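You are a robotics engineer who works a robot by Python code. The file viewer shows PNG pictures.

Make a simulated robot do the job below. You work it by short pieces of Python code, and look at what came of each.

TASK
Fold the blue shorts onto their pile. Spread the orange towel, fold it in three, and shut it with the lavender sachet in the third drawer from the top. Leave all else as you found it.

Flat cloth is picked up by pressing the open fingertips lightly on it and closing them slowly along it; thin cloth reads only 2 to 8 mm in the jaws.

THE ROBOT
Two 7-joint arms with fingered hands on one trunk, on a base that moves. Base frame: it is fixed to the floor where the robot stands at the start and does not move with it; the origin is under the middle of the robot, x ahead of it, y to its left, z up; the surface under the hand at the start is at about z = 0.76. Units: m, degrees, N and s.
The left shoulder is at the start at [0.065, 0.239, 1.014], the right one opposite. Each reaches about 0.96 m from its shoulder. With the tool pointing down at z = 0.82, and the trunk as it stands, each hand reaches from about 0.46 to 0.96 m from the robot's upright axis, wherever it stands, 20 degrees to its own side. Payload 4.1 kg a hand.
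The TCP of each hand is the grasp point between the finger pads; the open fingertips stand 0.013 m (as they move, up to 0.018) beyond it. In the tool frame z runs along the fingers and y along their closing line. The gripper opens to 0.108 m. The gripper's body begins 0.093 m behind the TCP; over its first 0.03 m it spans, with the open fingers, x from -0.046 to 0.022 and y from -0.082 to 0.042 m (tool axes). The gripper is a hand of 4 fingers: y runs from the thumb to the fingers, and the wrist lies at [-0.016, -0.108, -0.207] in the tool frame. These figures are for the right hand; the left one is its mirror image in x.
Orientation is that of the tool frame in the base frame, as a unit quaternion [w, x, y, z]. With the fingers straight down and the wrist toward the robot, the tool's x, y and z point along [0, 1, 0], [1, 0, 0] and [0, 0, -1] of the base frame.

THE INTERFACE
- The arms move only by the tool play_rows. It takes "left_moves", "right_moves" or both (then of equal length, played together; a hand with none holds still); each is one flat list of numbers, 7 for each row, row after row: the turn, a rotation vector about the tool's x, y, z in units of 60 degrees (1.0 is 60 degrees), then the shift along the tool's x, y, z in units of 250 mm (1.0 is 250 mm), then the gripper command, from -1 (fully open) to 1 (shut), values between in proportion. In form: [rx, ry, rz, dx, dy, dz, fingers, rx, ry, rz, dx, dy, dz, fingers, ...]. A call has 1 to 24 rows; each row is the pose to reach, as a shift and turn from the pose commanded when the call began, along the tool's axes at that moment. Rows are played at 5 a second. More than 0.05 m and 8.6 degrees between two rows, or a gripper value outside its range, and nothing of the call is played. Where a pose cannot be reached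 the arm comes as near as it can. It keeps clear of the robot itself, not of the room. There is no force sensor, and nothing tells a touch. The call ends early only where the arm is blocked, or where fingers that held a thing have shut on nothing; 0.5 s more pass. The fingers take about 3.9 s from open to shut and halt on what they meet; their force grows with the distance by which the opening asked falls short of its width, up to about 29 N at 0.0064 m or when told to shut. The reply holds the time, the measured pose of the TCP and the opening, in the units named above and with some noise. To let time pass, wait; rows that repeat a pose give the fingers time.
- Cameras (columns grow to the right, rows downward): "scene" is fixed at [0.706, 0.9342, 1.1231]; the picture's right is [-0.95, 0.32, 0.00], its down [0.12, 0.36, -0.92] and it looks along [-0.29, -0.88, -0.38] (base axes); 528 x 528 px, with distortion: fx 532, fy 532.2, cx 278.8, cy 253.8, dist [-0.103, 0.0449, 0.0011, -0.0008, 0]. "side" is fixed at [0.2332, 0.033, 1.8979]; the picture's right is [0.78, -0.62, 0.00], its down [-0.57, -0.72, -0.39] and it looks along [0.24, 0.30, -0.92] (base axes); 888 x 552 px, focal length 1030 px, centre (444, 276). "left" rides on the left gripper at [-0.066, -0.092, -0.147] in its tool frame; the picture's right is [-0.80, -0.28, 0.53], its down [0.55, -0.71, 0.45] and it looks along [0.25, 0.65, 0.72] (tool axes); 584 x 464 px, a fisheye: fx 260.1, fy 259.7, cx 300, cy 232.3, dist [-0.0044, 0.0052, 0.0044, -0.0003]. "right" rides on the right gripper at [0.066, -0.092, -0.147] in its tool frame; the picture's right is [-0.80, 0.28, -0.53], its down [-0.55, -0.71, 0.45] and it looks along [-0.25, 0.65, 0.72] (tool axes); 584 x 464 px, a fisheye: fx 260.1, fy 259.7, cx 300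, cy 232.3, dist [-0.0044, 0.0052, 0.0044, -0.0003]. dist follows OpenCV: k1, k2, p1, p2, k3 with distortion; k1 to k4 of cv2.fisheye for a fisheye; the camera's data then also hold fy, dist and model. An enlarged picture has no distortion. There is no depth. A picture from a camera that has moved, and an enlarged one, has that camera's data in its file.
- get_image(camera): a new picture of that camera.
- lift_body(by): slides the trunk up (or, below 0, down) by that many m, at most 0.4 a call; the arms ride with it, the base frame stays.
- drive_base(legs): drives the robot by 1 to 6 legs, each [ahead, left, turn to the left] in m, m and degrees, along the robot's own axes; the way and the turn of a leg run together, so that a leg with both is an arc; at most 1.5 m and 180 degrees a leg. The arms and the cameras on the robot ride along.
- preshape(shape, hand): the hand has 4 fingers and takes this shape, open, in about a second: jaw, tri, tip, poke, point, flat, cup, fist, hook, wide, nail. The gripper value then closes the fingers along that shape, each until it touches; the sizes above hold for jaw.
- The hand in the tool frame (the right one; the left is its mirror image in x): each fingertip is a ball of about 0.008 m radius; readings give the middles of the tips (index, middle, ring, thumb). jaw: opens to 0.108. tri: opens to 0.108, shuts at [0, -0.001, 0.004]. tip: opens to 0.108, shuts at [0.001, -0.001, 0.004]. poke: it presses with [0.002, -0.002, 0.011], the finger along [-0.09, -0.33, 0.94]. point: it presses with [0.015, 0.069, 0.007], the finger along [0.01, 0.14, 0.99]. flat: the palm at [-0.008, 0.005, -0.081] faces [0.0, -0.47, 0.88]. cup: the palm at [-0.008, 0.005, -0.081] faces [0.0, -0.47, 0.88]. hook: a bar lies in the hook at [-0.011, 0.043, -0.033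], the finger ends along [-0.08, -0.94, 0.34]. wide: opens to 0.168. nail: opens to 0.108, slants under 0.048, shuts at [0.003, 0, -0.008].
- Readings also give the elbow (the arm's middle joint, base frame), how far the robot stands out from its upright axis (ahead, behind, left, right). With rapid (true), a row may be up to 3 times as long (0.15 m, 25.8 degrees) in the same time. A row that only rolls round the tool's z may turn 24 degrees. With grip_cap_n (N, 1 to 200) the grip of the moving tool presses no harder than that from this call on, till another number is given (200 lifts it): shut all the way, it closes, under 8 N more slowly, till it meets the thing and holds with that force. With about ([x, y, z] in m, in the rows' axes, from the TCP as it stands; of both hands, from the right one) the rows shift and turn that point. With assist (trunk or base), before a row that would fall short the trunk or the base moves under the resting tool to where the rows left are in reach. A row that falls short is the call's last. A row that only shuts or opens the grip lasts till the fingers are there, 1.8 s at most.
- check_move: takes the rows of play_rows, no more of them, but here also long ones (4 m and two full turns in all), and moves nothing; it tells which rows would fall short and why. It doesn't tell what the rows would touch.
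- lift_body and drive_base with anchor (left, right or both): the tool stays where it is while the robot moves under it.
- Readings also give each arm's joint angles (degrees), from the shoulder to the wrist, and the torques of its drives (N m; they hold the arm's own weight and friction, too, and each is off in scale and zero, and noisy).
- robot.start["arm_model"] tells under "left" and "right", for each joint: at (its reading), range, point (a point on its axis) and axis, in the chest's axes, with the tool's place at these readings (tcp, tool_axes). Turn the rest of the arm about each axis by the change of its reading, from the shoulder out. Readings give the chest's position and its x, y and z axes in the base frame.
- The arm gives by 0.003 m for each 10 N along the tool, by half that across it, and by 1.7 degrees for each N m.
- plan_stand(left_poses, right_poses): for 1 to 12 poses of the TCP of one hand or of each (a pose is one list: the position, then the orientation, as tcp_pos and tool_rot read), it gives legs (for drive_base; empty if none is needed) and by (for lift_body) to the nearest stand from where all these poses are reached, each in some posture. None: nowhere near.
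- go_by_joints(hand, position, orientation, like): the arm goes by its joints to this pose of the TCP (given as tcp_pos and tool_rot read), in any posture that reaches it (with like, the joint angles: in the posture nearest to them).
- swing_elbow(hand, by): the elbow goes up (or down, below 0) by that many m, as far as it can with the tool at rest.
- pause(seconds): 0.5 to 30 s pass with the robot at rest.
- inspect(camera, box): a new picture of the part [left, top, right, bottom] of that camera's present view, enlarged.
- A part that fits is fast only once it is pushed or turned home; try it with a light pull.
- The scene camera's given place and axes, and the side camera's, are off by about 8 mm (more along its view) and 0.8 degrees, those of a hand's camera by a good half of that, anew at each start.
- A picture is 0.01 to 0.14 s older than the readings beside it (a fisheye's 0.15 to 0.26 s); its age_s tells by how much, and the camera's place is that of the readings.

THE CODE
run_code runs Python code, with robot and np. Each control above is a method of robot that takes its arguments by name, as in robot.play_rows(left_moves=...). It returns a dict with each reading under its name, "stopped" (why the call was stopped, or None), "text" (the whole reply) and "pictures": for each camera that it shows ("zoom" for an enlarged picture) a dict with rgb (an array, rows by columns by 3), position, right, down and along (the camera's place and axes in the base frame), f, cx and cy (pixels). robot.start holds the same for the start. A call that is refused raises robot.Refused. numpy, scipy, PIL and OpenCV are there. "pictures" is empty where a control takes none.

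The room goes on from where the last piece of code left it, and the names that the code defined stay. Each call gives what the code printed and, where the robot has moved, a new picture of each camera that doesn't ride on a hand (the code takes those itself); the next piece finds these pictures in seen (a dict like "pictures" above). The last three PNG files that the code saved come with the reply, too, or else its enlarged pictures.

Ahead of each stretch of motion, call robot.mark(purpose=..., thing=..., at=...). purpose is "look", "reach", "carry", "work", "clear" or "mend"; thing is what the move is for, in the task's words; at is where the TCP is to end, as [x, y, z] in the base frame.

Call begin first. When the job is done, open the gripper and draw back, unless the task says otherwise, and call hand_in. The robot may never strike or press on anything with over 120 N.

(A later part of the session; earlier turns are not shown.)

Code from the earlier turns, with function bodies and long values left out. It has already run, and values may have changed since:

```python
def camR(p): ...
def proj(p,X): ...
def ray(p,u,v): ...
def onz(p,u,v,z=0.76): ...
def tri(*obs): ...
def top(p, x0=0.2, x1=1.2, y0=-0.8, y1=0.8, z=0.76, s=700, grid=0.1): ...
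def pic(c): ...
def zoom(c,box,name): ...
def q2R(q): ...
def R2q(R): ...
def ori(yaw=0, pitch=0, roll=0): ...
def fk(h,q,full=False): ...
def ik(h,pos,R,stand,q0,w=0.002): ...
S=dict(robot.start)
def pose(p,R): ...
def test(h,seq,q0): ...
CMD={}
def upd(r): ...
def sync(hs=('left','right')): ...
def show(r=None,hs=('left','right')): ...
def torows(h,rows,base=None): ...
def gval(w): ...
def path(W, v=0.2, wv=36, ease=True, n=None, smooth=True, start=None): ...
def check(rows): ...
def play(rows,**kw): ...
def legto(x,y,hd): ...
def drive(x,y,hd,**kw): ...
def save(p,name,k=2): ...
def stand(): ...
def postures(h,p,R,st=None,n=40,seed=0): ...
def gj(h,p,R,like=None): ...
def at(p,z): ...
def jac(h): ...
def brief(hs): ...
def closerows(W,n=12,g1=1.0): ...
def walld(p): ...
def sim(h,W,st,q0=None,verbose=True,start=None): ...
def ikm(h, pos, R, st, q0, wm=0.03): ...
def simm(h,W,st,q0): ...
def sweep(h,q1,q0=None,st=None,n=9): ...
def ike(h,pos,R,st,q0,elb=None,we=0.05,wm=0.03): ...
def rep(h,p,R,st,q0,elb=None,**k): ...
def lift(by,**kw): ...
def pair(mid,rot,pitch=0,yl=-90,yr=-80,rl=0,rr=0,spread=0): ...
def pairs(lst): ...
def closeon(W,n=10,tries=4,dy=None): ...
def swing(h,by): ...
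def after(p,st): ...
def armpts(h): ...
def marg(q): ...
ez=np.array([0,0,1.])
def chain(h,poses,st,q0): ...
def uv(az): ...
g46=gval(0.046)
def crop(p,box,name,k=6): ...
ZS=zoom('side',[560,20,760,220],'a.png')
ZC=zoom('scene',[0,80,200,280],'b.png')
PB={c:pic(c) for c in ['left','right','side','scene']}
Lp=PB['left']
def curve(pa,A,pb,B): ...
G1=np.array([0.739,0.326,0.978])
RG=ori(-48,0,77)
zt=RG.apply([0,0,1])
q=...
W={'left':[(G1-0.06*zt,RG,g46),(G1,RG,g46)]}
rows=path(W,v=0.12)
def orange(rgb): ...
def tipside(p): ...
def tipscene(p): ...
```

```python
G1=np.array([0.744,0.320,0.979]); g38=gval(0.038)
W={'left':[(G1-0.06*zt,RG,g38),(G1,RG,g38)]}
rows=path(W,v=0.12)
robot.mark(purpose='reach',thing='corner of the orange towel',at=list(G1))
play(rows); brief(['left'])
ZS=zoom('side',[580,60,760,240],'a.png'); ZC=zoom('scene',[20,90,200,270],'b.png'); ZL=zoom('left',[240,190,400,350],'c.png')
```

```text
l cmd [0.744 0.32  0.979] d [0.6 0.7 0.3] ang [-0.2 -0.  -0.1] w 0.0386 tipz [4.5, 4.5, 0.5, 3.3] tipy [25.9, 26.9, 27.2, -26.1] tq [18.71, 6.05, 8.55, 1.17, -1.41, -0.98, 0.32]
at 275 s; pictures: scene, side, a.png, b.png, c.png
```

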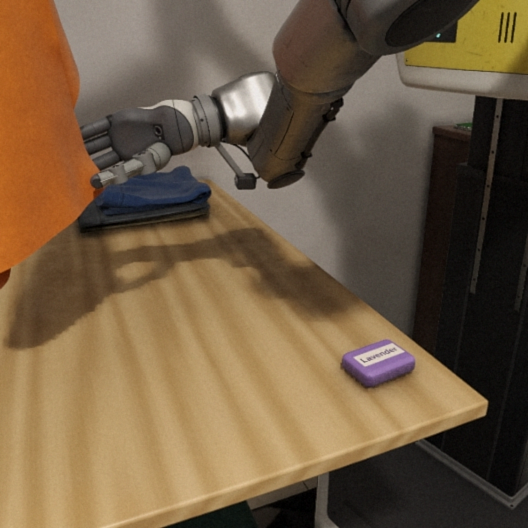

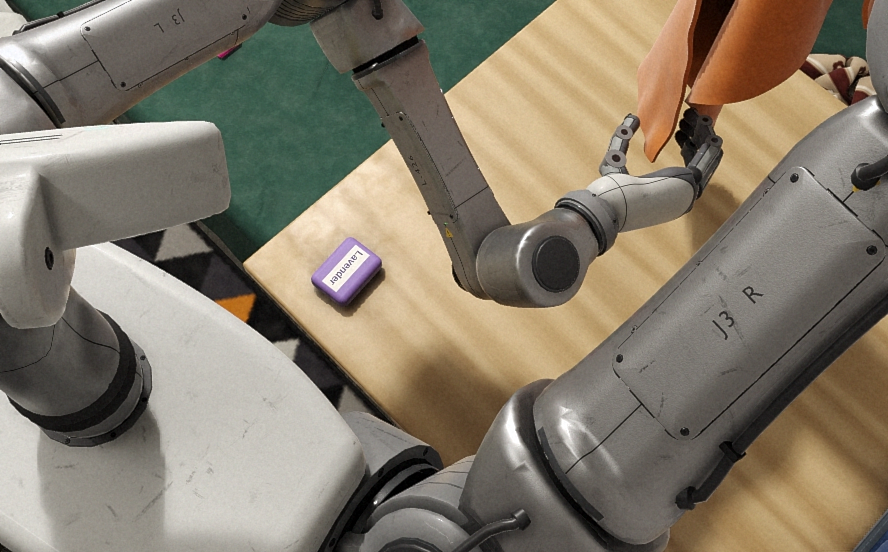

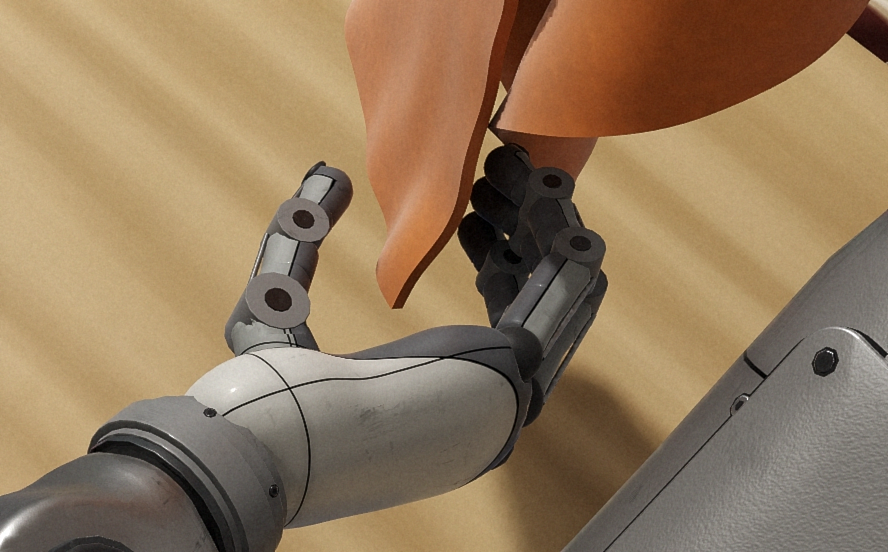

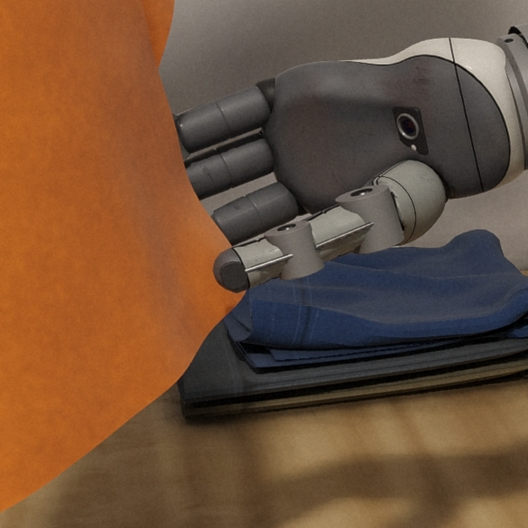

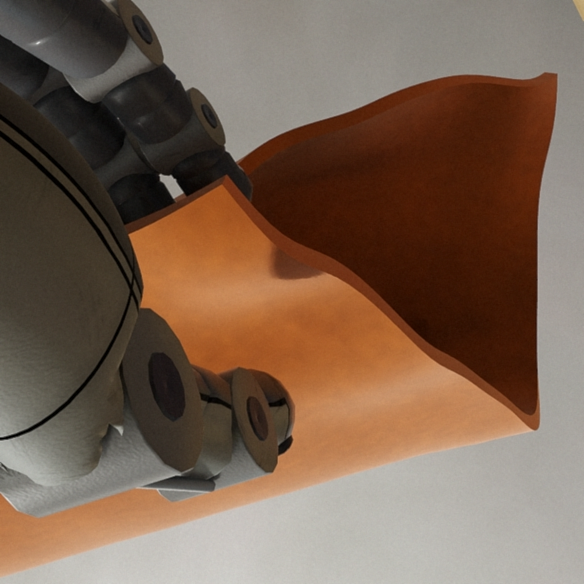

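```python
robot.mark(purpose='reach',thing='corner of the orange towel',at=list(G1))
closeon({'left':(G1,RG)},n=7); brief(['left'])
AZ=-6; U,V=uv(AZ); ctr=np.array([0.72,0.20,0])
def pair(L,e,d=0.46): 
    L=np.array(L); return L,L+d*(np.cos(np.radians(e))*U+np.sin(np.radians(e))*ez)
Lend=ctr-0.232*U-0.165*V+1.275*ez
a=pair((0.65,0.255,1.08),60); b=pair((0.55,0.16,1.19),30); c_=pair(Lend,0,0.464)
W={'left':[(a[0],ori(-68,0,58),1),(b[0],ori(-86,0,33),1),(c_[0],ori(-96,0,6),1)],
   'right':[(a[1],ori(45,0,-40),1),(b[1],ori(70,0,-27),1),(c_[1],ori(84,0,-6),1)]}
for h in W:
    q=S[h+'_joint angles']
    for p,R,g in W[h]: q=rep(h,np.array(p),R,stand(),q)
rows=path(W,v=0.16); print(len(rows['left']),[round(np.linalg.norm(l[0]-r[0]),3) for l,r in zip(rows['left'],rows['right'])]); c=check(rows)
ZL=zoom('left',[240,190,400,350],'c.png')
```

```text
l cmd [0.744 0.32  0.979] d [ 0.6  0.3 -0.2] ang [-0.3  0.1 -0.1] w 0.0029 tipz [4.3, 3.3, -0.2, 0.0] tipy [7.8, 7.5, 4.7, -2.1] tq [18.02, 6.49, 8.5, 1.61, -1.43, -0.79, 0.24]
  l [0.65 0.26 1.08] q [ 83.  15. -91. 124.   9. -84.  29.] marg 20 err 0.0 elb [0.5  0.63 1.21] wr [0.45 0.29 1.2 ] wall 1.1 0.77
  l [0.55 0.16 1.19] q [ 94.  12. -64. 128.  54. -76.  21.] marg 16 err 0.0 elb [0.51 0.59 1.29] wr [0.44 0.26 1.37] wall 1.05 0.74
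  l [0.47 0.06 1.27] q [121.  10. -60. 105. 106. -54.  10.] marg 33 err 0.0 elb [0.47 0.51 1.45] wr [0.48 0.17 1.48] wall 0.98 0.64
  r [0.88 0.23 1.48] q [129.  68. -95.  95.  82. -78.  14.] marg 37 err 0.0 elb [ 0.55 -0.04  1.52] wr [0.71 0.24 1.64] wall 0.43 0.69
  r [0.95 0.12 1.42] q [114.  79. -83.  77. 109. -69. -34.] marg 46 err 0.0 elb [ 0.56 -0.1   1.46] wr [0.83 0.04 1.61] wall 0.36 0.48
  r [0.93 0.01 1.27] q [ 95.  79. -75.  56. 131. -87. -62.] marg 28 err 0.0 elb [ 0.58 -0.12  1.4 ] wr [ 0.91 -0.1   1.48] wall 0.34 0.33
18 [np.float64(0.475), np.float64(0.472), np.float64(0.468), np.float64(0.465), np.float64(0.462), np.float64(0.46), np.float64(0.458), np.float64(0.458), np.float64(0.459), np.float64(0.46), np.float64(0.461), np.float64(0.459), np.float64(0.457), np.float64(0.456), np.float64(0.457), np.float64(0.46), np.float64(0.462), np.float64(0.464)]
18 rows: every row is in reach
left fingertips at the last pose, as now bent (base frame): [[0.461, 0.054, 1.27], [0.482, 0.053, 1.273], [0.499, 0.055, 1.278], [0.47, 0.063, 1.275]]
right fingertips at the last pose, as now bent (base frame): [[0.925, 0.019, 1.27], [0.948, 0.012, 1.273], [0.962, 0.007, 1.279], [0.932, 0.009, 1.273]]
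at 278 s; pictures: scene, side, c.png
```

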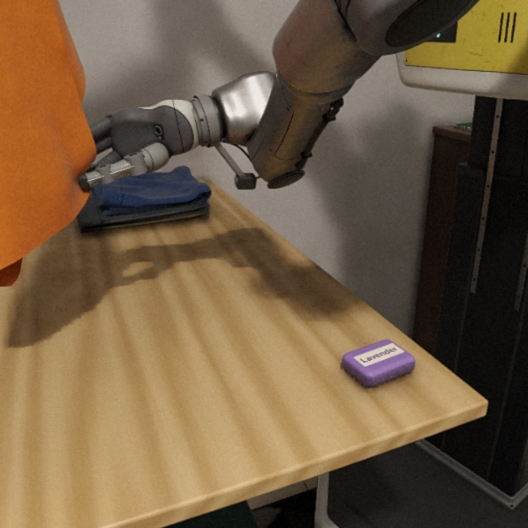

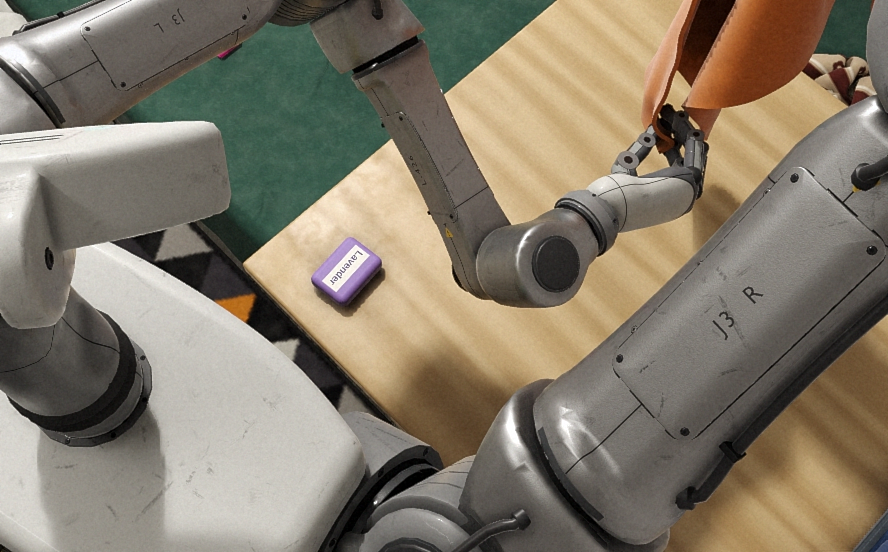

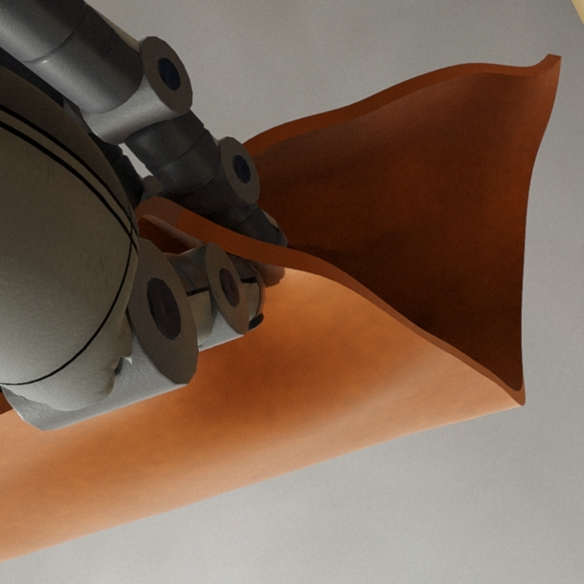

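```python
robot.mark(purpose='work',thing='orange towel',at=list(c_[0]))
play(rows); show()
PB={c:pic(c) for c in ['left','right']}
save(PB['left'],'a.png'); save(PB['right'],'b.png')
```

```text
t 282.6 stopped None base [0.1249, 0.2675, 19.8] chest [0.1339, 0.2663, 1.2473]
  left [0.4717 0.0607 1.2753] cmd [0.472  0.0602 1.275 ] dang 0.19 w 0.0 q [113.9, 8.3, -52.7, 109.0, 98.9, -62.5, 14.2] elb [0.493, 0.507, 1.409]
    tips [[-0.0109, 0.0081, 0.0052], [0.0095, 0.0059, 0.0044], [0.027, 0.0025, -0.0007], [-0.0032, -0.0009, 0.0008]] tq [13.38, 16.26, 9.99, -1.34, -1.58, 1.08, 0.4]
  right [0.934  0.0105 1.2763] cmd [0.9335 0.0117 1.275 ] dang 0.47 w 0.0 q [98.7, 81.0, -78.2, 61.5, 130.8, -84.6, -59.4] elb [0.579, -0.1381, 1.399]
    tips [[0.0105, 0.0084, 0.0054], [-0.0128, 0.0028, 0.0034], [-0.0282, -0.001, 0.0004], [0.0024, -0.0019, 0.0023]] tq [18.22, 2.29, 8.43, 0.12, -0.33, 0.65, 0.16]
at 283 s; pictures: scene, side, a.png, b.png
```

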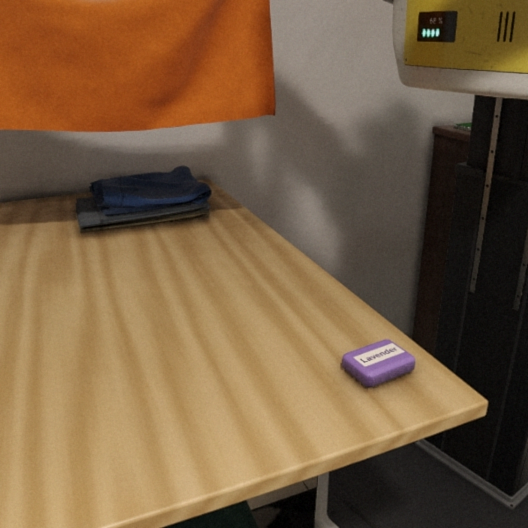

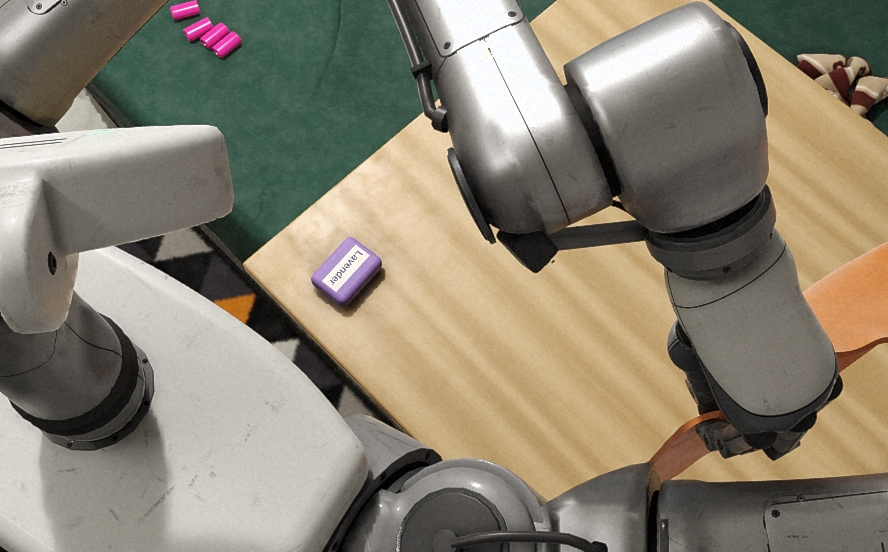

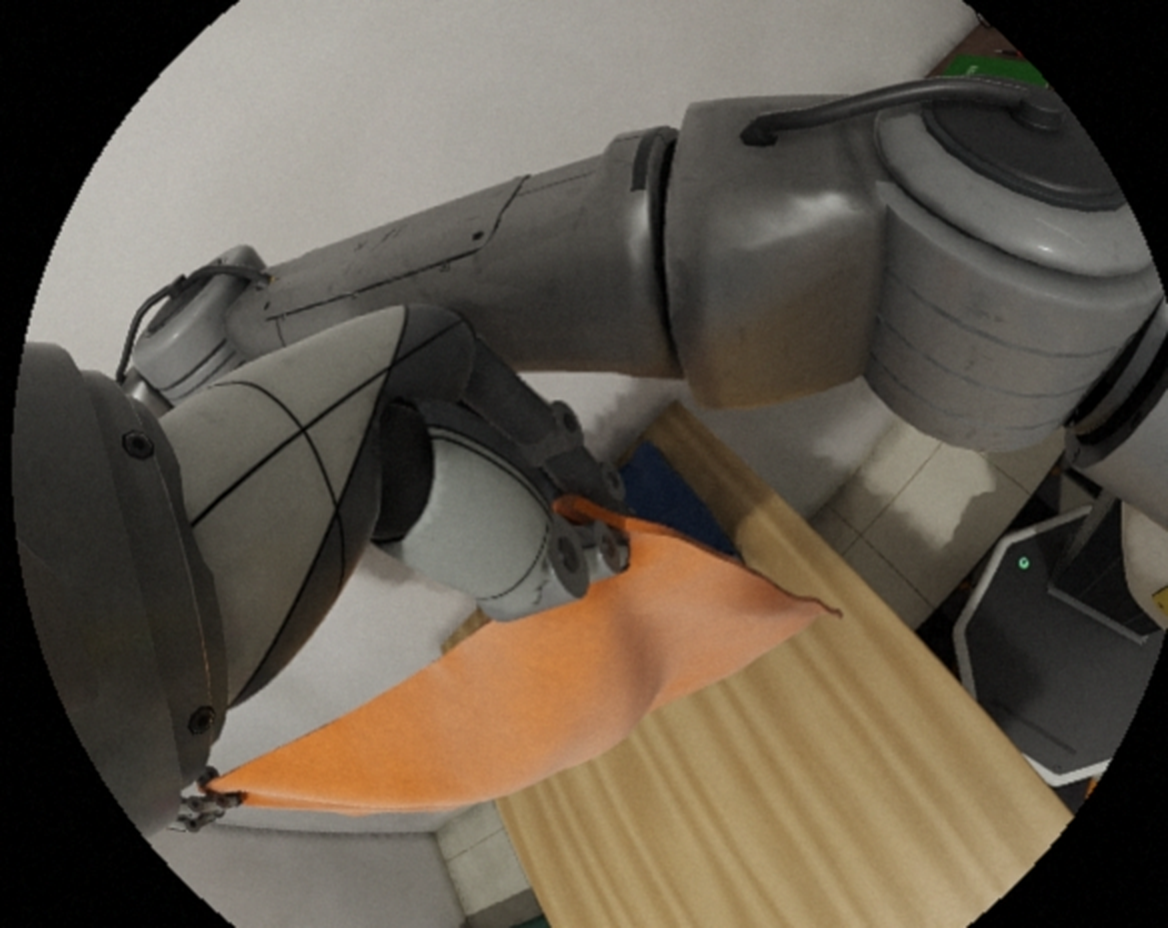

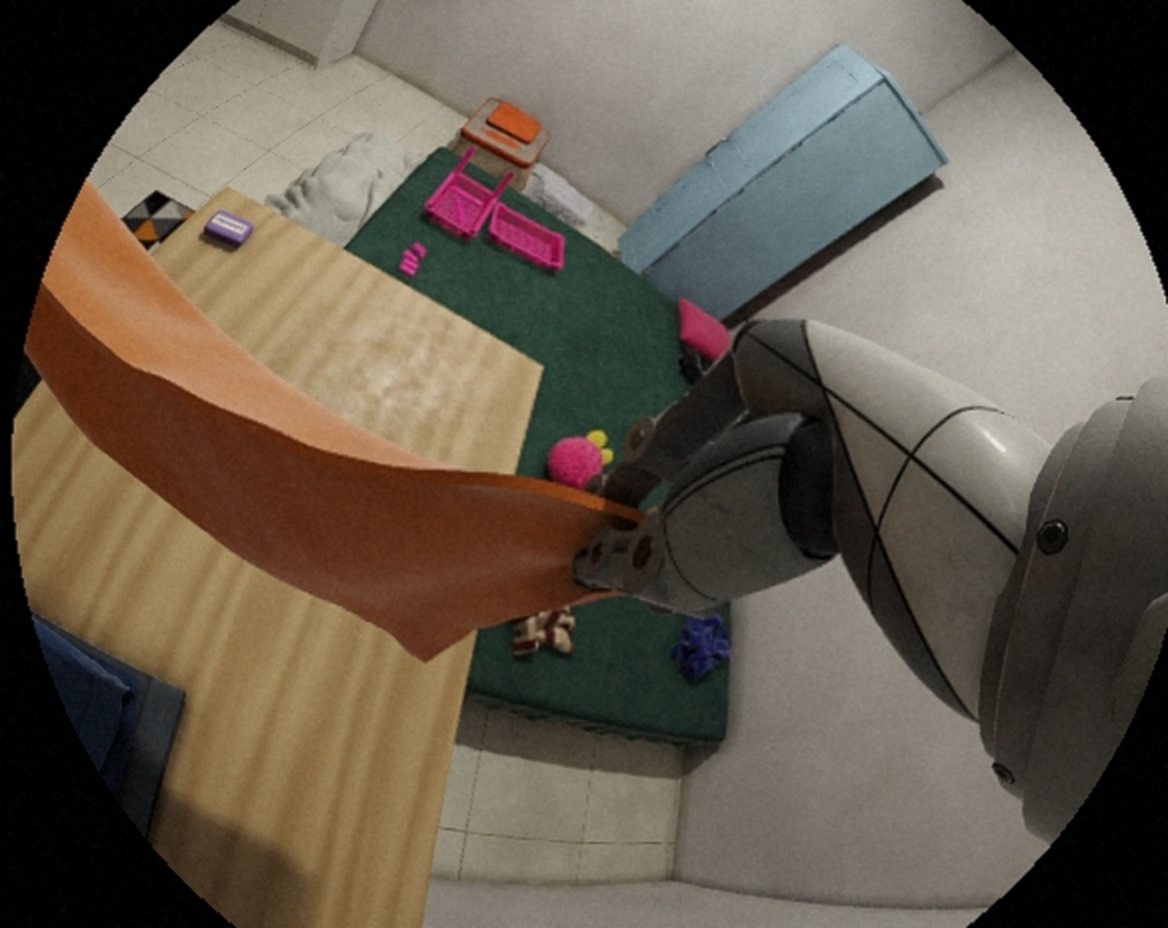

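```python
print(tri((seen['scene'],276,115),(PB['left'],419,306)))
for u,v in [(200,123),(140,130),(60,131),(5,129)]:
    o,d=ray(seen['scene'],u,v)[:2] if isinstance(ray(seen['scene'],u,v),tuple) else (np.array(seen['scene']['position']),ray(seen['scene'],u,v))
    t_=((Lend-o)@V)/(d@V); print(np.round(o+t_*d,3))
robot.mark(purpose='work',thing='orange towel',at=[Lend[0],Lend[1],1.125])
lift(-0.15); show()
```

```text
(array([0.42946396, 0.0561696 , 1.00202395]), [0.011530482742303816, 0.011530482742303718])
[0.548 0.052 0.992]
[0.645 0.042 0.985]
[0.769 0.029 0.989]
[0.852 0.02  0.997]
t 285.3 stopped None base [0.1249, 0.2675, 19.8] chest [0.1329, 0.2667, 1.0978]
  left [0.4715 0.0611 1.1263] cmd [0.4715 0.0611 1.1263] dang 0.0 w 0.0 q [113.9, 8.2, -52.6, 108.9, 98.8, -62.6, 14.1] elb [0.493, 0.507, 1.259]
    tips [[-0.0109, 0.0081, 0.0052], [0.0104, 0.0055, 0.0035], [0.0273, 0.0012, 0.0], [-0.0032, -0.0009, 0.0008]] tq [13.54, 14.96, 10.02, -1.23, -1.6, 1.12, 0.29]
  right [0.9332 0.0107 1.1276] cmd [0.9332 0.0107 1.1276] dang 0.0 w 0.0 q [99.6, 80.6, -79.5, 60.4, 131.7, -85.0, -60.2] elb [0.581, -0.135, 1.251]
    tips [[0.0105, 0.0084, 0.0054], [-0.0128, 0.0028, 0.0034], [-0.0282, -0.001, 0.0004], [0.0024, -0.0019, 0.0023]] tq [17.18, 1.68, 7.97, -0.18, -0.26, 0.78, 0.15]
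at 285 s; pictures: scene, side
```

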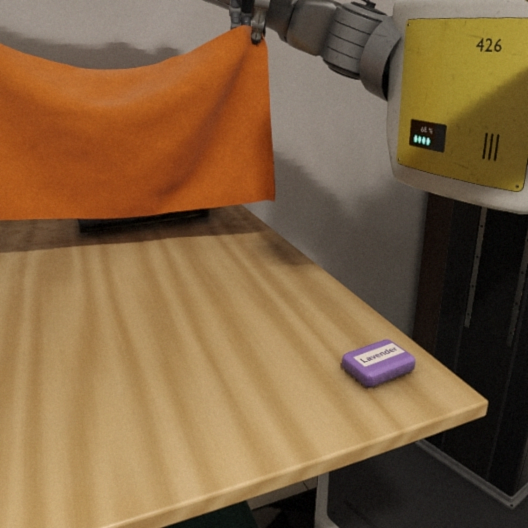

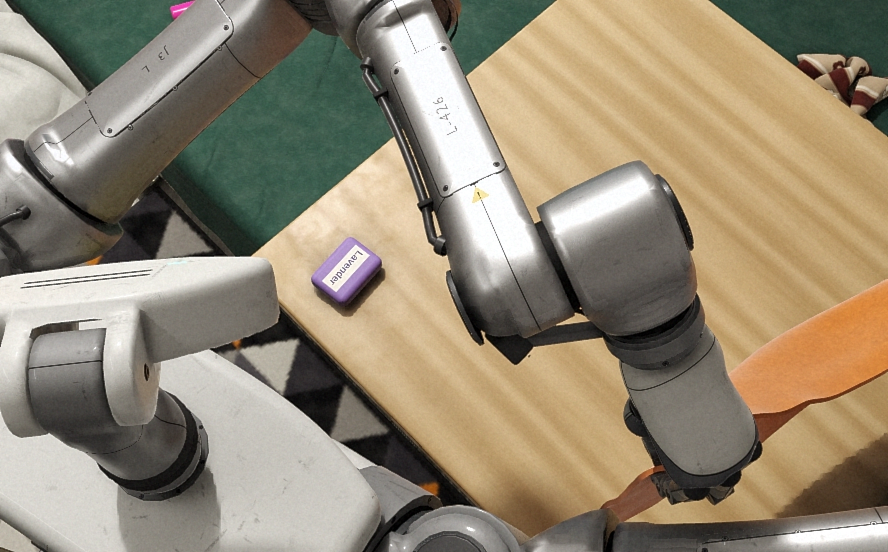

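```python
def layW(pts):
    W={'left':[],'right':[]}
    for s,z,pit,ro in pts:
        c=ctr+V*s+ez*z
        W['left'].append((c-0.230*U,ori(AZ-90,pit,ro),1)); W['right'].append((c+0.242*U,ori(AZ+90,-pit,-4),1))
    return W
W=layW([(-0.145,1.07,3,5),(-0.105,1.012,8,5),(-0.025,0.93,16,4),(0.06,0.85,24,3),(0.118,0.802,30,2),(0.142,0.786,32,2)])
for h in W:
    q=S[h+'_joint angles']
    for p,R,g in W[h]: q=rep(h,np.array(p),R,stand(),q,elb=None)
rows=path(W,v=0.14); print(len(rows['left'])); c=check(rows)
```

```text
l [0.48 0.08 1.07] q [118.  14. -68. 113. 101. -43.  13.] marg 31 err 0.0 elb [0.47 0.54 1.29] wr [0.48 0.2  1.27] wall 1.01 0.67
  l [0.48 0.12 1.01] q [102.  17. -71. 123.  84. -43.  18.] marg 21 err 0.0 elb [0.5 0.6 1.2] wr [0.49 0.25 1.2 ] wall 1.07 0.73
  l [0.49 0.2  0.93] q [ 58.  12. -53. 131.  72. -73.  -1.] marg 13 err 0.0 elb [0.44 0.64 0.91] wr [0.5  0.36 1.1 ] wall 1.11 0.83
  l [0.5  0.28 0.85] q [ 34.  16. -41. 131.  78. -78. -25.] marg 13 err 0.0 elb [0.32 0.67 0.8 ] wr [0.52 0.46 0.99] wall 1.15 0.93
  l [0.5  0.34 0.8 ] q [ 28.  25. -37. 125.  91. -73. -41.] marg 19 err 0.0 elb [0.27 0.71 0.79] wr [0.53 0.54 0.92] wall 1.21 1.0
  l [0.51 0.37 0.79] q [ 28.  30. -38. 123.  97. -70. -48.] marg 21 err 0.0 elb [0.25 0.74 0.81] wr [0.53 0.56 0.9 ] wall 1.24 1.03
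  r [0.95 0.03 1.07] q [ 90.  76. -75.  57. 128. -84. -62.] marg 31 err 0.0 elb [ 0.6  -0.11  1.23] wr [ 0.93 -0.07  1.28] wall 0.35 0.36
  r [0.95 0.07 1.01] q [ 87.  73. -76.  65. 123. -77. -56.] marg 38 err 0.0 elb [ 0.61 -0.1   1.21] wr [ 0.94 -0.01  1.23] wall 0.36 0.42
  r [0.96 0.15 0.93] q [ 85.  63. -82.  67. 114. -70. -47.] marg 45 err 0.0 elb [ 0.64 -0.04  1.18] wr [0.95 0.1  1.16] wall 0.41 0.52
  r [0.97 0.23 0.85] q [ 85.  47. -87.  57. 108. -67. -42.] marg 48 err 0.0 elb [0.67 0.05 1.14] wr [0.96 0.22 1.08] wall 0.51 0.64
  r [0.97 0.29 0.8 ] q [ 82.  29. -83.  34. 101. -73. -46.] marg 32 err 0.0 elb [0.66 0.16 1.09] wr [0.97 0.3  1.03] wall 0.62 0.72
  r [0.98 0.32 0.79] q [ 81.  20. -74.  21.  90. -75. -51.] marg 19 err 0.004 elb [0.65 0.22 1.06] wr [0.97 0.33 1.02] wall 0.67 0.75
19
19 rows: right hand would fall short: row 18, 19 (row 18: the arm is stretched; short by 0.005 m and 0.0 degrees; no clear posture reaches the last pose from here; it does with the base 0.1 m ahead and 0.0 to the left; it does with the tool turned by [19.0, -19.0, 13.0] degrees about the base axes; with assist the robot looks for a place from which the rows are in reach)
left fingertips at the last pose, as now bent (base frame): [[0.494, 0.357, 0.785], [0.517, 0.357, 0.785], [0.533, 0.362, 0.786], [0.503, 0.366, 0.784]]
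right fingertips at the last pose, as now bent (base frame): [[0.968, 0.321, 0.775], [0.991, 0.314, 0.78], [1.005, 0.313, 0.786], [0.975, 0.313, 0.783]]
at 286 s; pictures: scene, side
```

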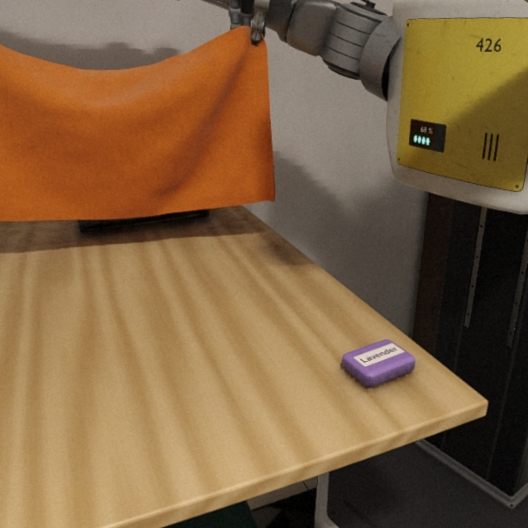

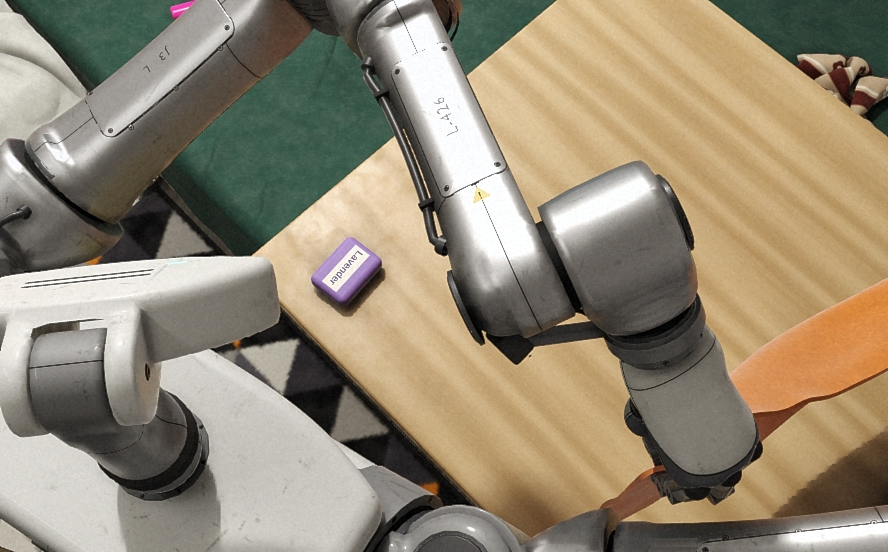

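```python
def layW(pts):
    W={'left':[],'right':[]}
    for s,z,pit,ro in pts:
        c=ctr+V*s+ez*z
        W['left'].append((c-0.233*U,ori(AZ-90,pit,2),1)); W['right'].append((c+0.239*U+0.003*ez,ori(AZ+90,-pit,ro),1))
    return W
W=layW([(-0.145,1.07,3,-6),(-0.105,1.012,7,-7),(-0.025,0.93,13,-9),(0.06,0.85,20,-12),(0.118,0.802,25,-14),(0.142,0.786,26,-15)])
rows=path(W,v=0.14); print(len(rows['left'])); c=check(rows)
if 'short' not in c['text']:
    robot.mark(purpose='work',thing='orange towel',at=list(W['left'][-1][0]))
    k=12
    play({h:rows[h][:k] for h in rows}); show()
    e=S['left_elbow']
    if e[2]>0.98:
        play({h:rows[h][k:] for h in rows}); show()
```

```text
19
19 rows: every row is in reach
left fingertips at the last pose, as now bent (base frame): [[0.491, 0.357, 0.784], [0.514, 0.357, 0.784], [0.53, 0.362, 0.786], [0.5, 0.366, 0.784]]
right fingertips at the last pose, as now bent (base frame): [[0.967, 0.321, 0.777], [0.988, 0.316, 0.786], [1.002, 0.315, 0.794], [0.973, 0.313, 0.785]]
t 289.9 stopped None base [0.1249, 0.2675, 19.8] chest [0.1334, 0.2686, 1.0975]
  left [0.4899 0.2393 0.8902] cmd [0.4899 0.2394 0.8911] dang 0.31 w 0.0 q [72.6, 31.8, -71.8, 134.3, 78.8, -42.8, -1.8] elb [0.442, 0.734, 1.028]
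    tips [[-0.0109, 0.0081, 0.0052], [0.0104, 0.0055, 0.0035], [0.0273, 0.0012, 0.0], [-0.0032, -0.0009, 0.0008]] tq [16.99, 6.46, 9.52, 2.59, -1.1, 1.4, 0.31]
  right [0.9611 0.1904 0.892 ] cmd [0.9593 0.19   0.8941] dang 0.34 w 0.0 q [89.5, 62.4, -92.2, 77.6, 110.2, -56.0, -40.1] elb [0.6509, -0.044, 1.184]
    tips [[0.0102, 0.0078, 0.0057], [-0.0128, 0.0028, 0.0034], [-0.0282, -0.001, 0.0004], [0.0024, -0.0019, 0.0023]] tq [22.61, 5.6, 9.3, -1.47, -0.95, 0.61, 0.23]
t 292.5 stopped None base [0.1249, 0.2675, 19.8] chest [0.1332, 0.27, 1.0964]
  left [0.5038 0.3654 0.7855] cmd [0.5031 0.3656 0.786 ] dang 0.32 w 0.0 q [54.3, 47.5, -68.1, 126.8, 107.6, -39.5, -49.0] elb [0.325, 0.823, 0.967]
    tips [[-0.0109, 0.0081, 0.0052], [0.0104, 0.0055, 0.0035], [0.0273, 0.0012, 0.0], [-0.0032, -0.0009, 0.0008]] tq [16.05, 10.15, 9.26, 3.32, -0.33, 1.05, 0.32]
  right [0.975  0.3161 0.7876] cmd [0.9725 0.3162 0.789 ] dang 0.36 w 0.0 q [87.4, 38.2, -100.0, 61.1, 100.5, -52.3, -32.2] elb [0.678, 0.103, 1.122]
    tips [[0.0102, 0.0078, 0.0057], [-0.0128, 0.0028, 0.0034], [-0.0282, -0.001, 0.0004], [0.0024, -0.0019, 0.0023]] tq [25.71, 7.55, 8.03, -1.82, -1.01, 0.46, 0.13]
at 293 s; pictures: scene, side
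```

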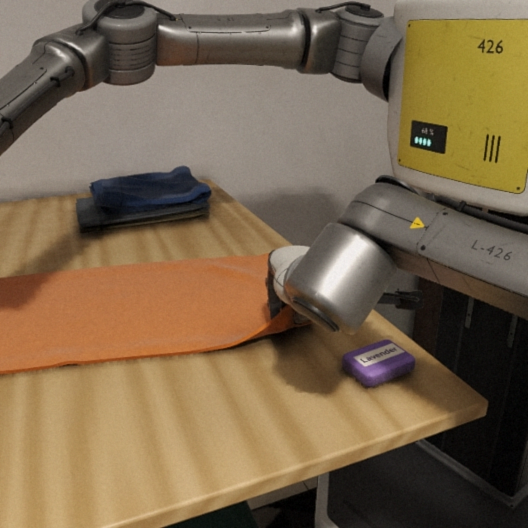

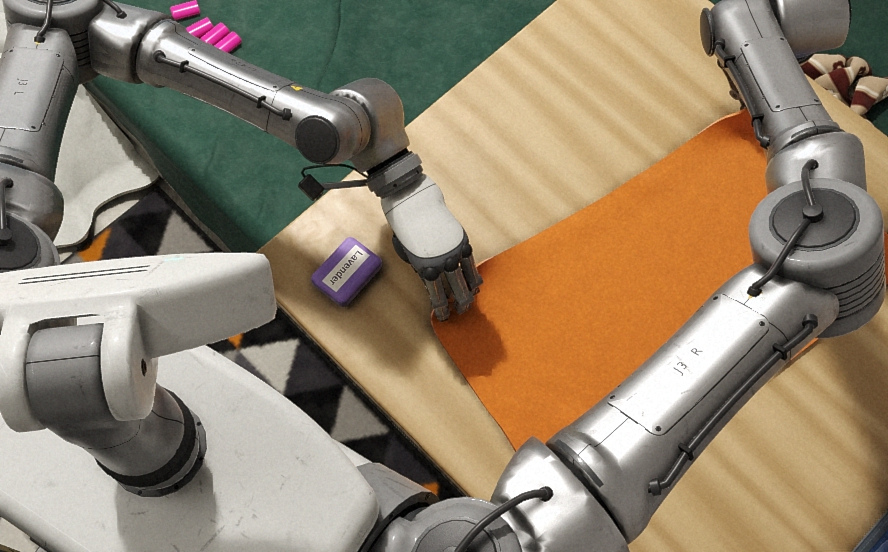

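```python
def rel(a,l,z,st=None):
    st=st or stand(); c,s_=np.cos(np.radians(st[2])),np.sin(np.radians(st[2]))
    return np.array([st[0]+a*c-l*s_,st[1]+a*s_+l*c,z])
pL,RL=np.array(CMD['left'][0]),CMD['left'][1]; pR,RR=np.array(CMD['right'][0]),CMD['right'][1]
g40=gval(0.04); g62=gval(0.062); hd=stand()[2]
r1=path({'left':[(pL+0.012*V+0.004*ez,RL,g40)],'right':[(pR+0.012*V+0.005*ez,RR,g40)]},n=6)
s1={h:r1[h][-1] for h in r1}
W={'left':[(pL+0.045*V+0.018*ez,RL,g40),(pL+0.07*V+0.07*ez+0.02*U,ori(-80,18,2),g62),(np.array([0.58,0.50,0.93]),ori(-35,6,0),g62),(rel(0.57,0.15,0.95),ori(hd,3,0),g62)],
   'right':[(pR+0.04*V+0.02*ez-0.004*U,RR,g40),(pR+0.05*V+0.07*ez-0.03*U,ori(75,-18,-12),g62),(np.array([0.83,0.34,0.93]),ori(45,-5,-4),g62),(rel(0.57,-0.15,0.95),ori(hd,3,0),g62)]}
r2=path(W,start=s1,wv=40); rows={h:r1[h]+r2[h] for h in r1}; print(len(rows['left']))
c=check(rows)
```

```text
24
24 rows: every row is in reach
left fingertips at the last pose, as now bent (base frame): [[0.623, 0.594, 0.944], [0.613, 0.614, 0.945], [0.603, 0.627, 0.949], [0.611, 0.598, 0.948]]
right fingertips at the last pose, as now bent (base frame): [[0.718, 0.332, 0.942], [0.72, 0.309, 0.944], [0.722, 0.293, 0.948], [0.711, 0.321, 0.945]]
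at 293 s; pictures: scene, side
```

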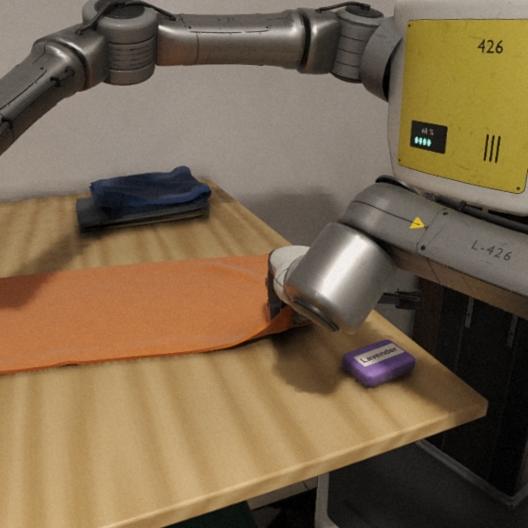

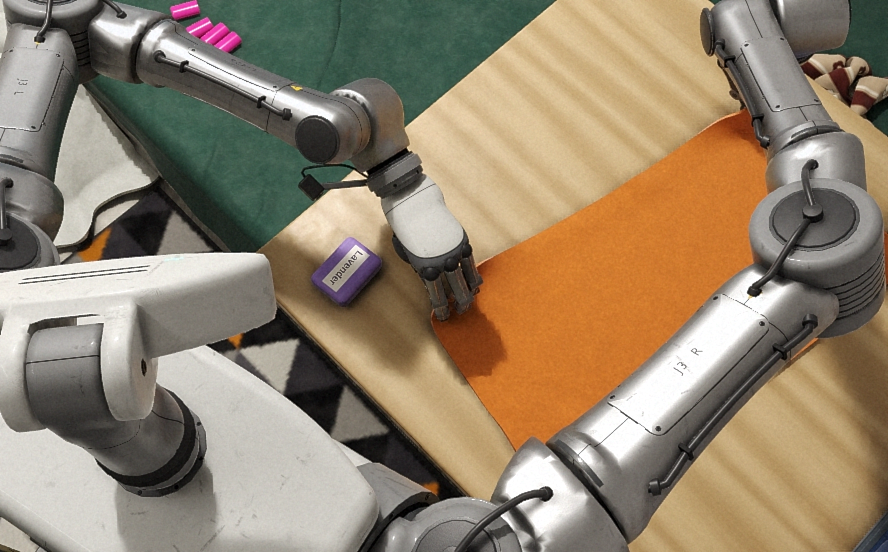

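```python
robot.mark(purpose='clear',thing='orange towel',at=list(W['left'][-1][0]))
k=13
play({h:rows[h][:k] for h in rows}); brief(['left','right'])
PB={c:pic(c) for c in ['left','right']}
save(PB['left'],'a.png'); save(PB['right'],'b.png')
```

```text
l cmd [0.5569 0.464  0.9008] d [ 0.7 -0.3 -0.7] ang [ 0.   0.3 -0.1] w 0.0598 tipz [3.7, 4.1, -0.2, 2.7] tipy [37.1, 38.2, 38.7, -39.1] tq [15.06, 10.75, 8.76, 1.21, -1.37, 1.35, 0.37]
r cmd [0.8943 0.3578 0.9019] d [ 1.7  0.5 -1.8] ang [-0.  -0.  -0.4] w 0.0606 tipz [3.9, 4.1, -0.1, 3.4] tipy [37.4, 39.2, 39.2, -39.2] tq [22.58, 5.72, 9.93, -1.75, -1.14, 0.65, 0.24]
at 296 s; pictures: scene, side, a.png, b.png
```

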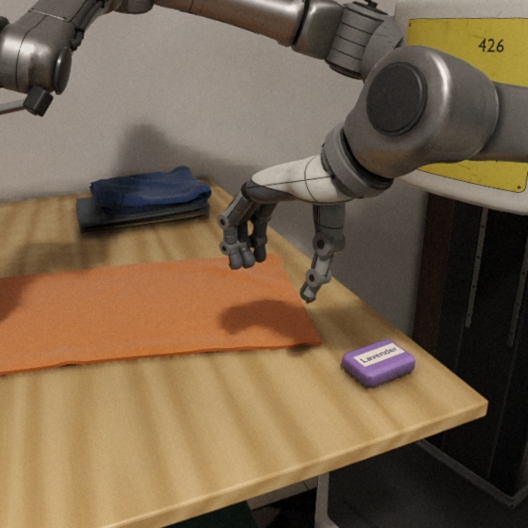

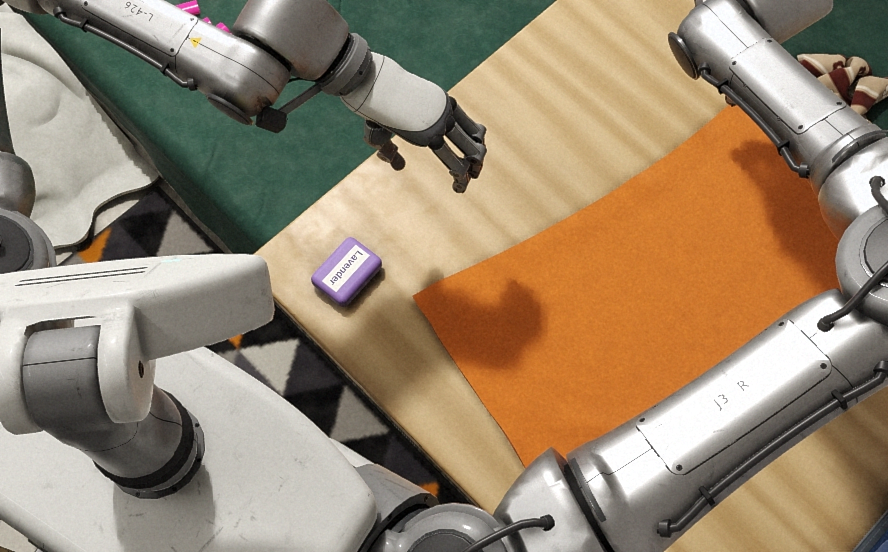

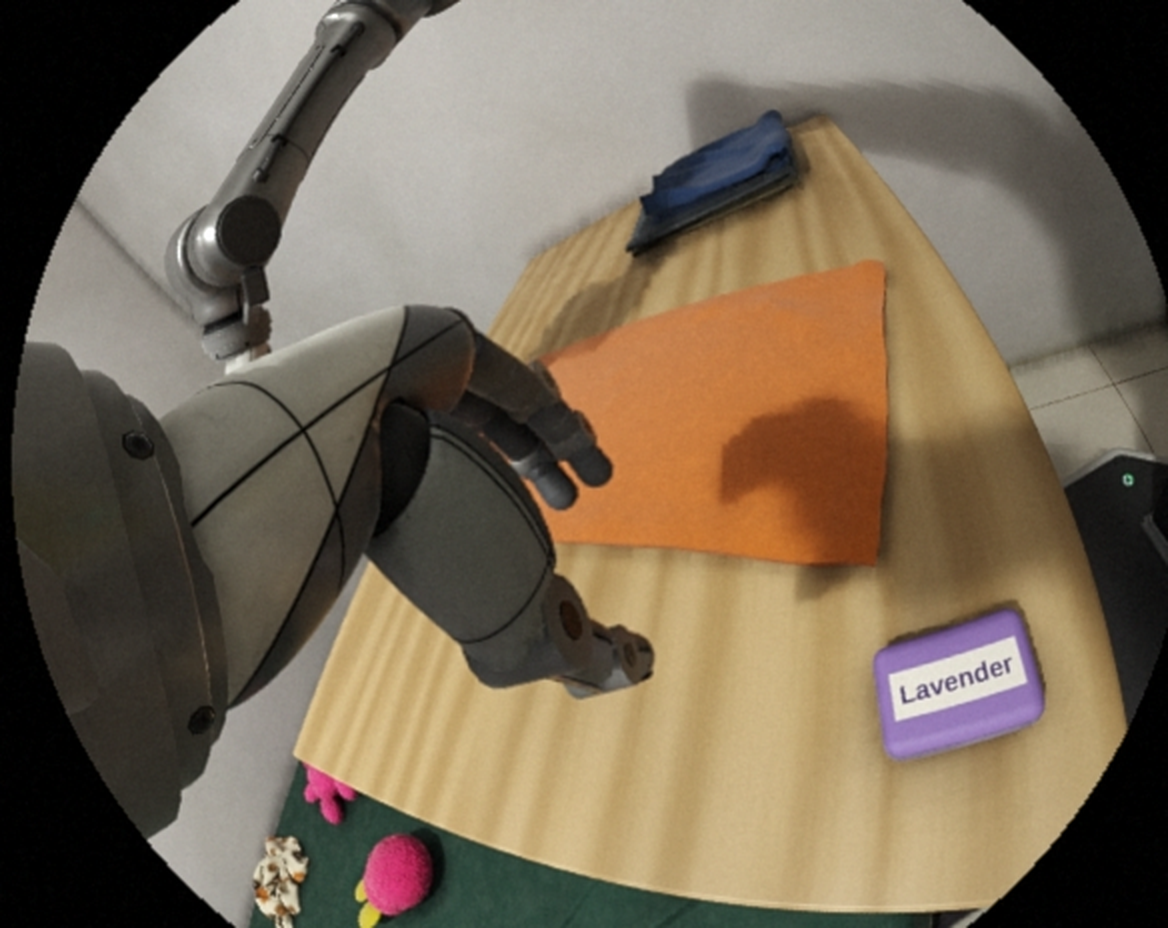

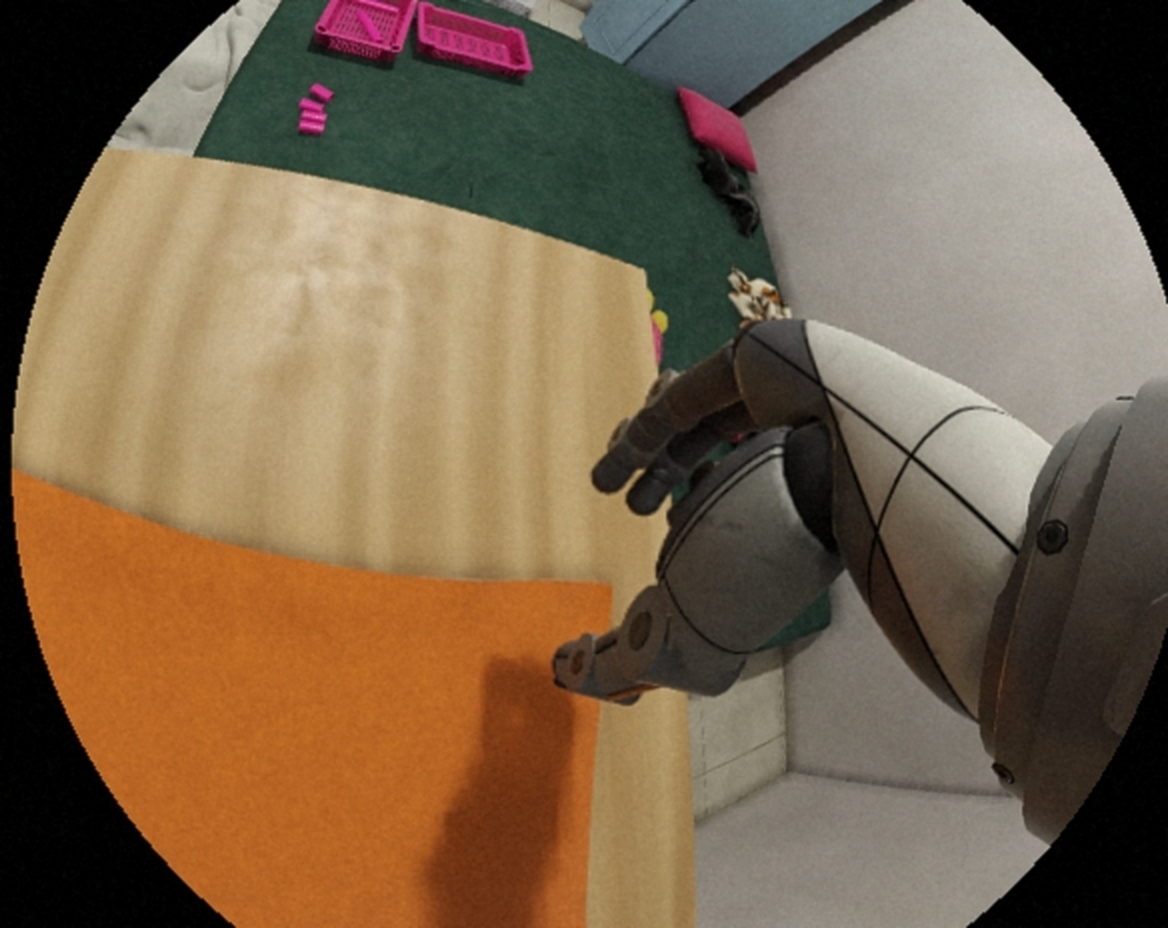

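```python
Lp,Rp=PB['left'],PB['right']; zt=0.766
print('NL',onz(Lp,877/2,564/2,zt),onz(seen['side'],414,297,zt),onz(seen['scene'],321,342,zt))
print('NR',onz(Lp,885/2,262/2,zt),onz(seen['scene'],277,257,zt))
print('near edge',[np.round(onz(Lp,u/2,v/2,zt),3) for u,v in [(884,480),(887,400),(886,330)]])
print('FL',onz(Rp,611/2,585/2,zt),'far edge',onz(Rp,586/2,925/2,zt))
print('left edge',[np.round(onz(Rp,u/2,v/2,zt),3) for u,v in [(450,578),(250,548),(60,488)]])
print('right edge',[np.round(onz(Lp,u/2,v/2,zt),3) for u,v in [(800,278),(700,303),(600,335),(545,357)]])
print('sachet',[np.round(onz(Lp,u/2,v/2,0.783),3) for u,v in [(872,650),(1020,603),(1050,715),(890,762)]])
robot.mark(purpose='reach',thing='near edge of the orange towel',at=[0.52,0.35,0.95])
play({h:rows[h][k:] for h in rows})
```

```text
NL [0.48842961 0.39819404 0.766     ] [0.48165625 0.40490003 0.766     ] [0.47280991 0.40449217 0.766     ]
NR [0.46266519 0.10922504 0.766     ] [0.43822511 0.12318801 0.766     ]
near edge [array([0.484, 0.343, 0.766]), array([0.479, 0.278, 0.766]), array([0.473, 0.205, 0.766])]
FL [1.0005787  0.35811377 0.766     ] far edge [0.9791163  0.10215054 0.766     ]
left edge [array([0.887, 0.358, 0.766]), array([0.774, 0.363, 0.766]), array([0.662, 0.377, 0.766])]
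right edge [array([0.548, 0.095, 0.766]), array([0.663, 0.082, 0.766]), array([0.805, 0.073, 0.766]), array([0.901, 0.074, 0.766])]
sachet [array([0.485, 0.453, 0.783]), array([0.413, 0.435, 0.783]), array([0.4  , 0.487, 0.783]), array([0.47 , 0.505, 0.783])]
at 298 s; pictures: scene, side
```

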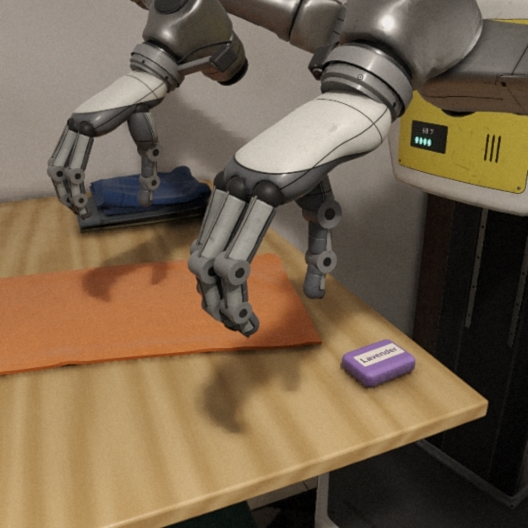

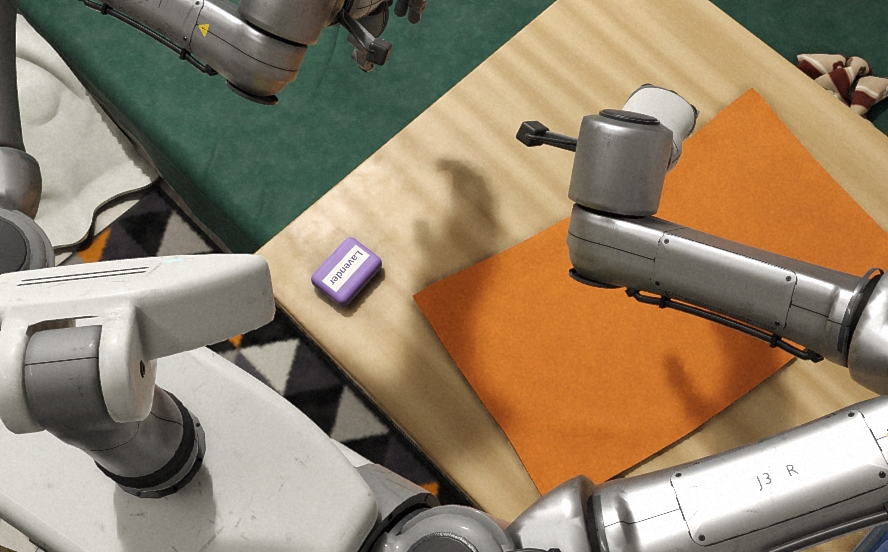

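```python
robot.mark(purpose='reach',thing='near edge of the orange towel',at=[0.54,0.40,0.95])
drive(-0.035,0.296,-4.7); show()
PC={c:pic(c) for c in ['left','right','side']}
save(PC['left'],'a.png'); save(PC['right'],'b.png')
```

```text
t 300.0 stopped None base [-0.0352, 0.2949, -4.5] chest [-0.0272, 0.2955, 1.0963]
  left [0.5468 0.3994 0.9472] cmd [0.5468 0.3994 0.9472] dang 0.0 w 0.0598 q [71.2, 61.5, -64.4, 138.7, 49.9, -91.6, 90.2] elb [0.377, 0.761, 1.101]
    tips [[-0.0085, 0.0371, 0.0037], [0.0095, 0.0382, 0.0041], [0.0273, 0.0387, -0.0002], [0.0039, -0.0391, 0.0027]] tq [16.69, 12.28, 9.59, 1.32, -1.95, 0.0, 0.4]
  right [0.5236 0.1007 0.9463] cmd [0.5236 0.1007 0.9463] dang 0.0 w 0.0608 q [103.0, 67.8, -104.3, 139.5, 49.2, -69.2, 106.1] elb [0.281, -0.21, 1.249]
    tips [[0.0082, 0.0374, 0.0039], [-0.0088, 0.0392, 0.0041], [-0.0275, 0.0392, -0.0001], [-0.0039, -0.0392, 0.0034]] tq [16.84, 3.4, 9.06, -0.21, -1.43, -0.12, 0.2]
at 300 s; pictures: scene, side, a.png, b.png
```

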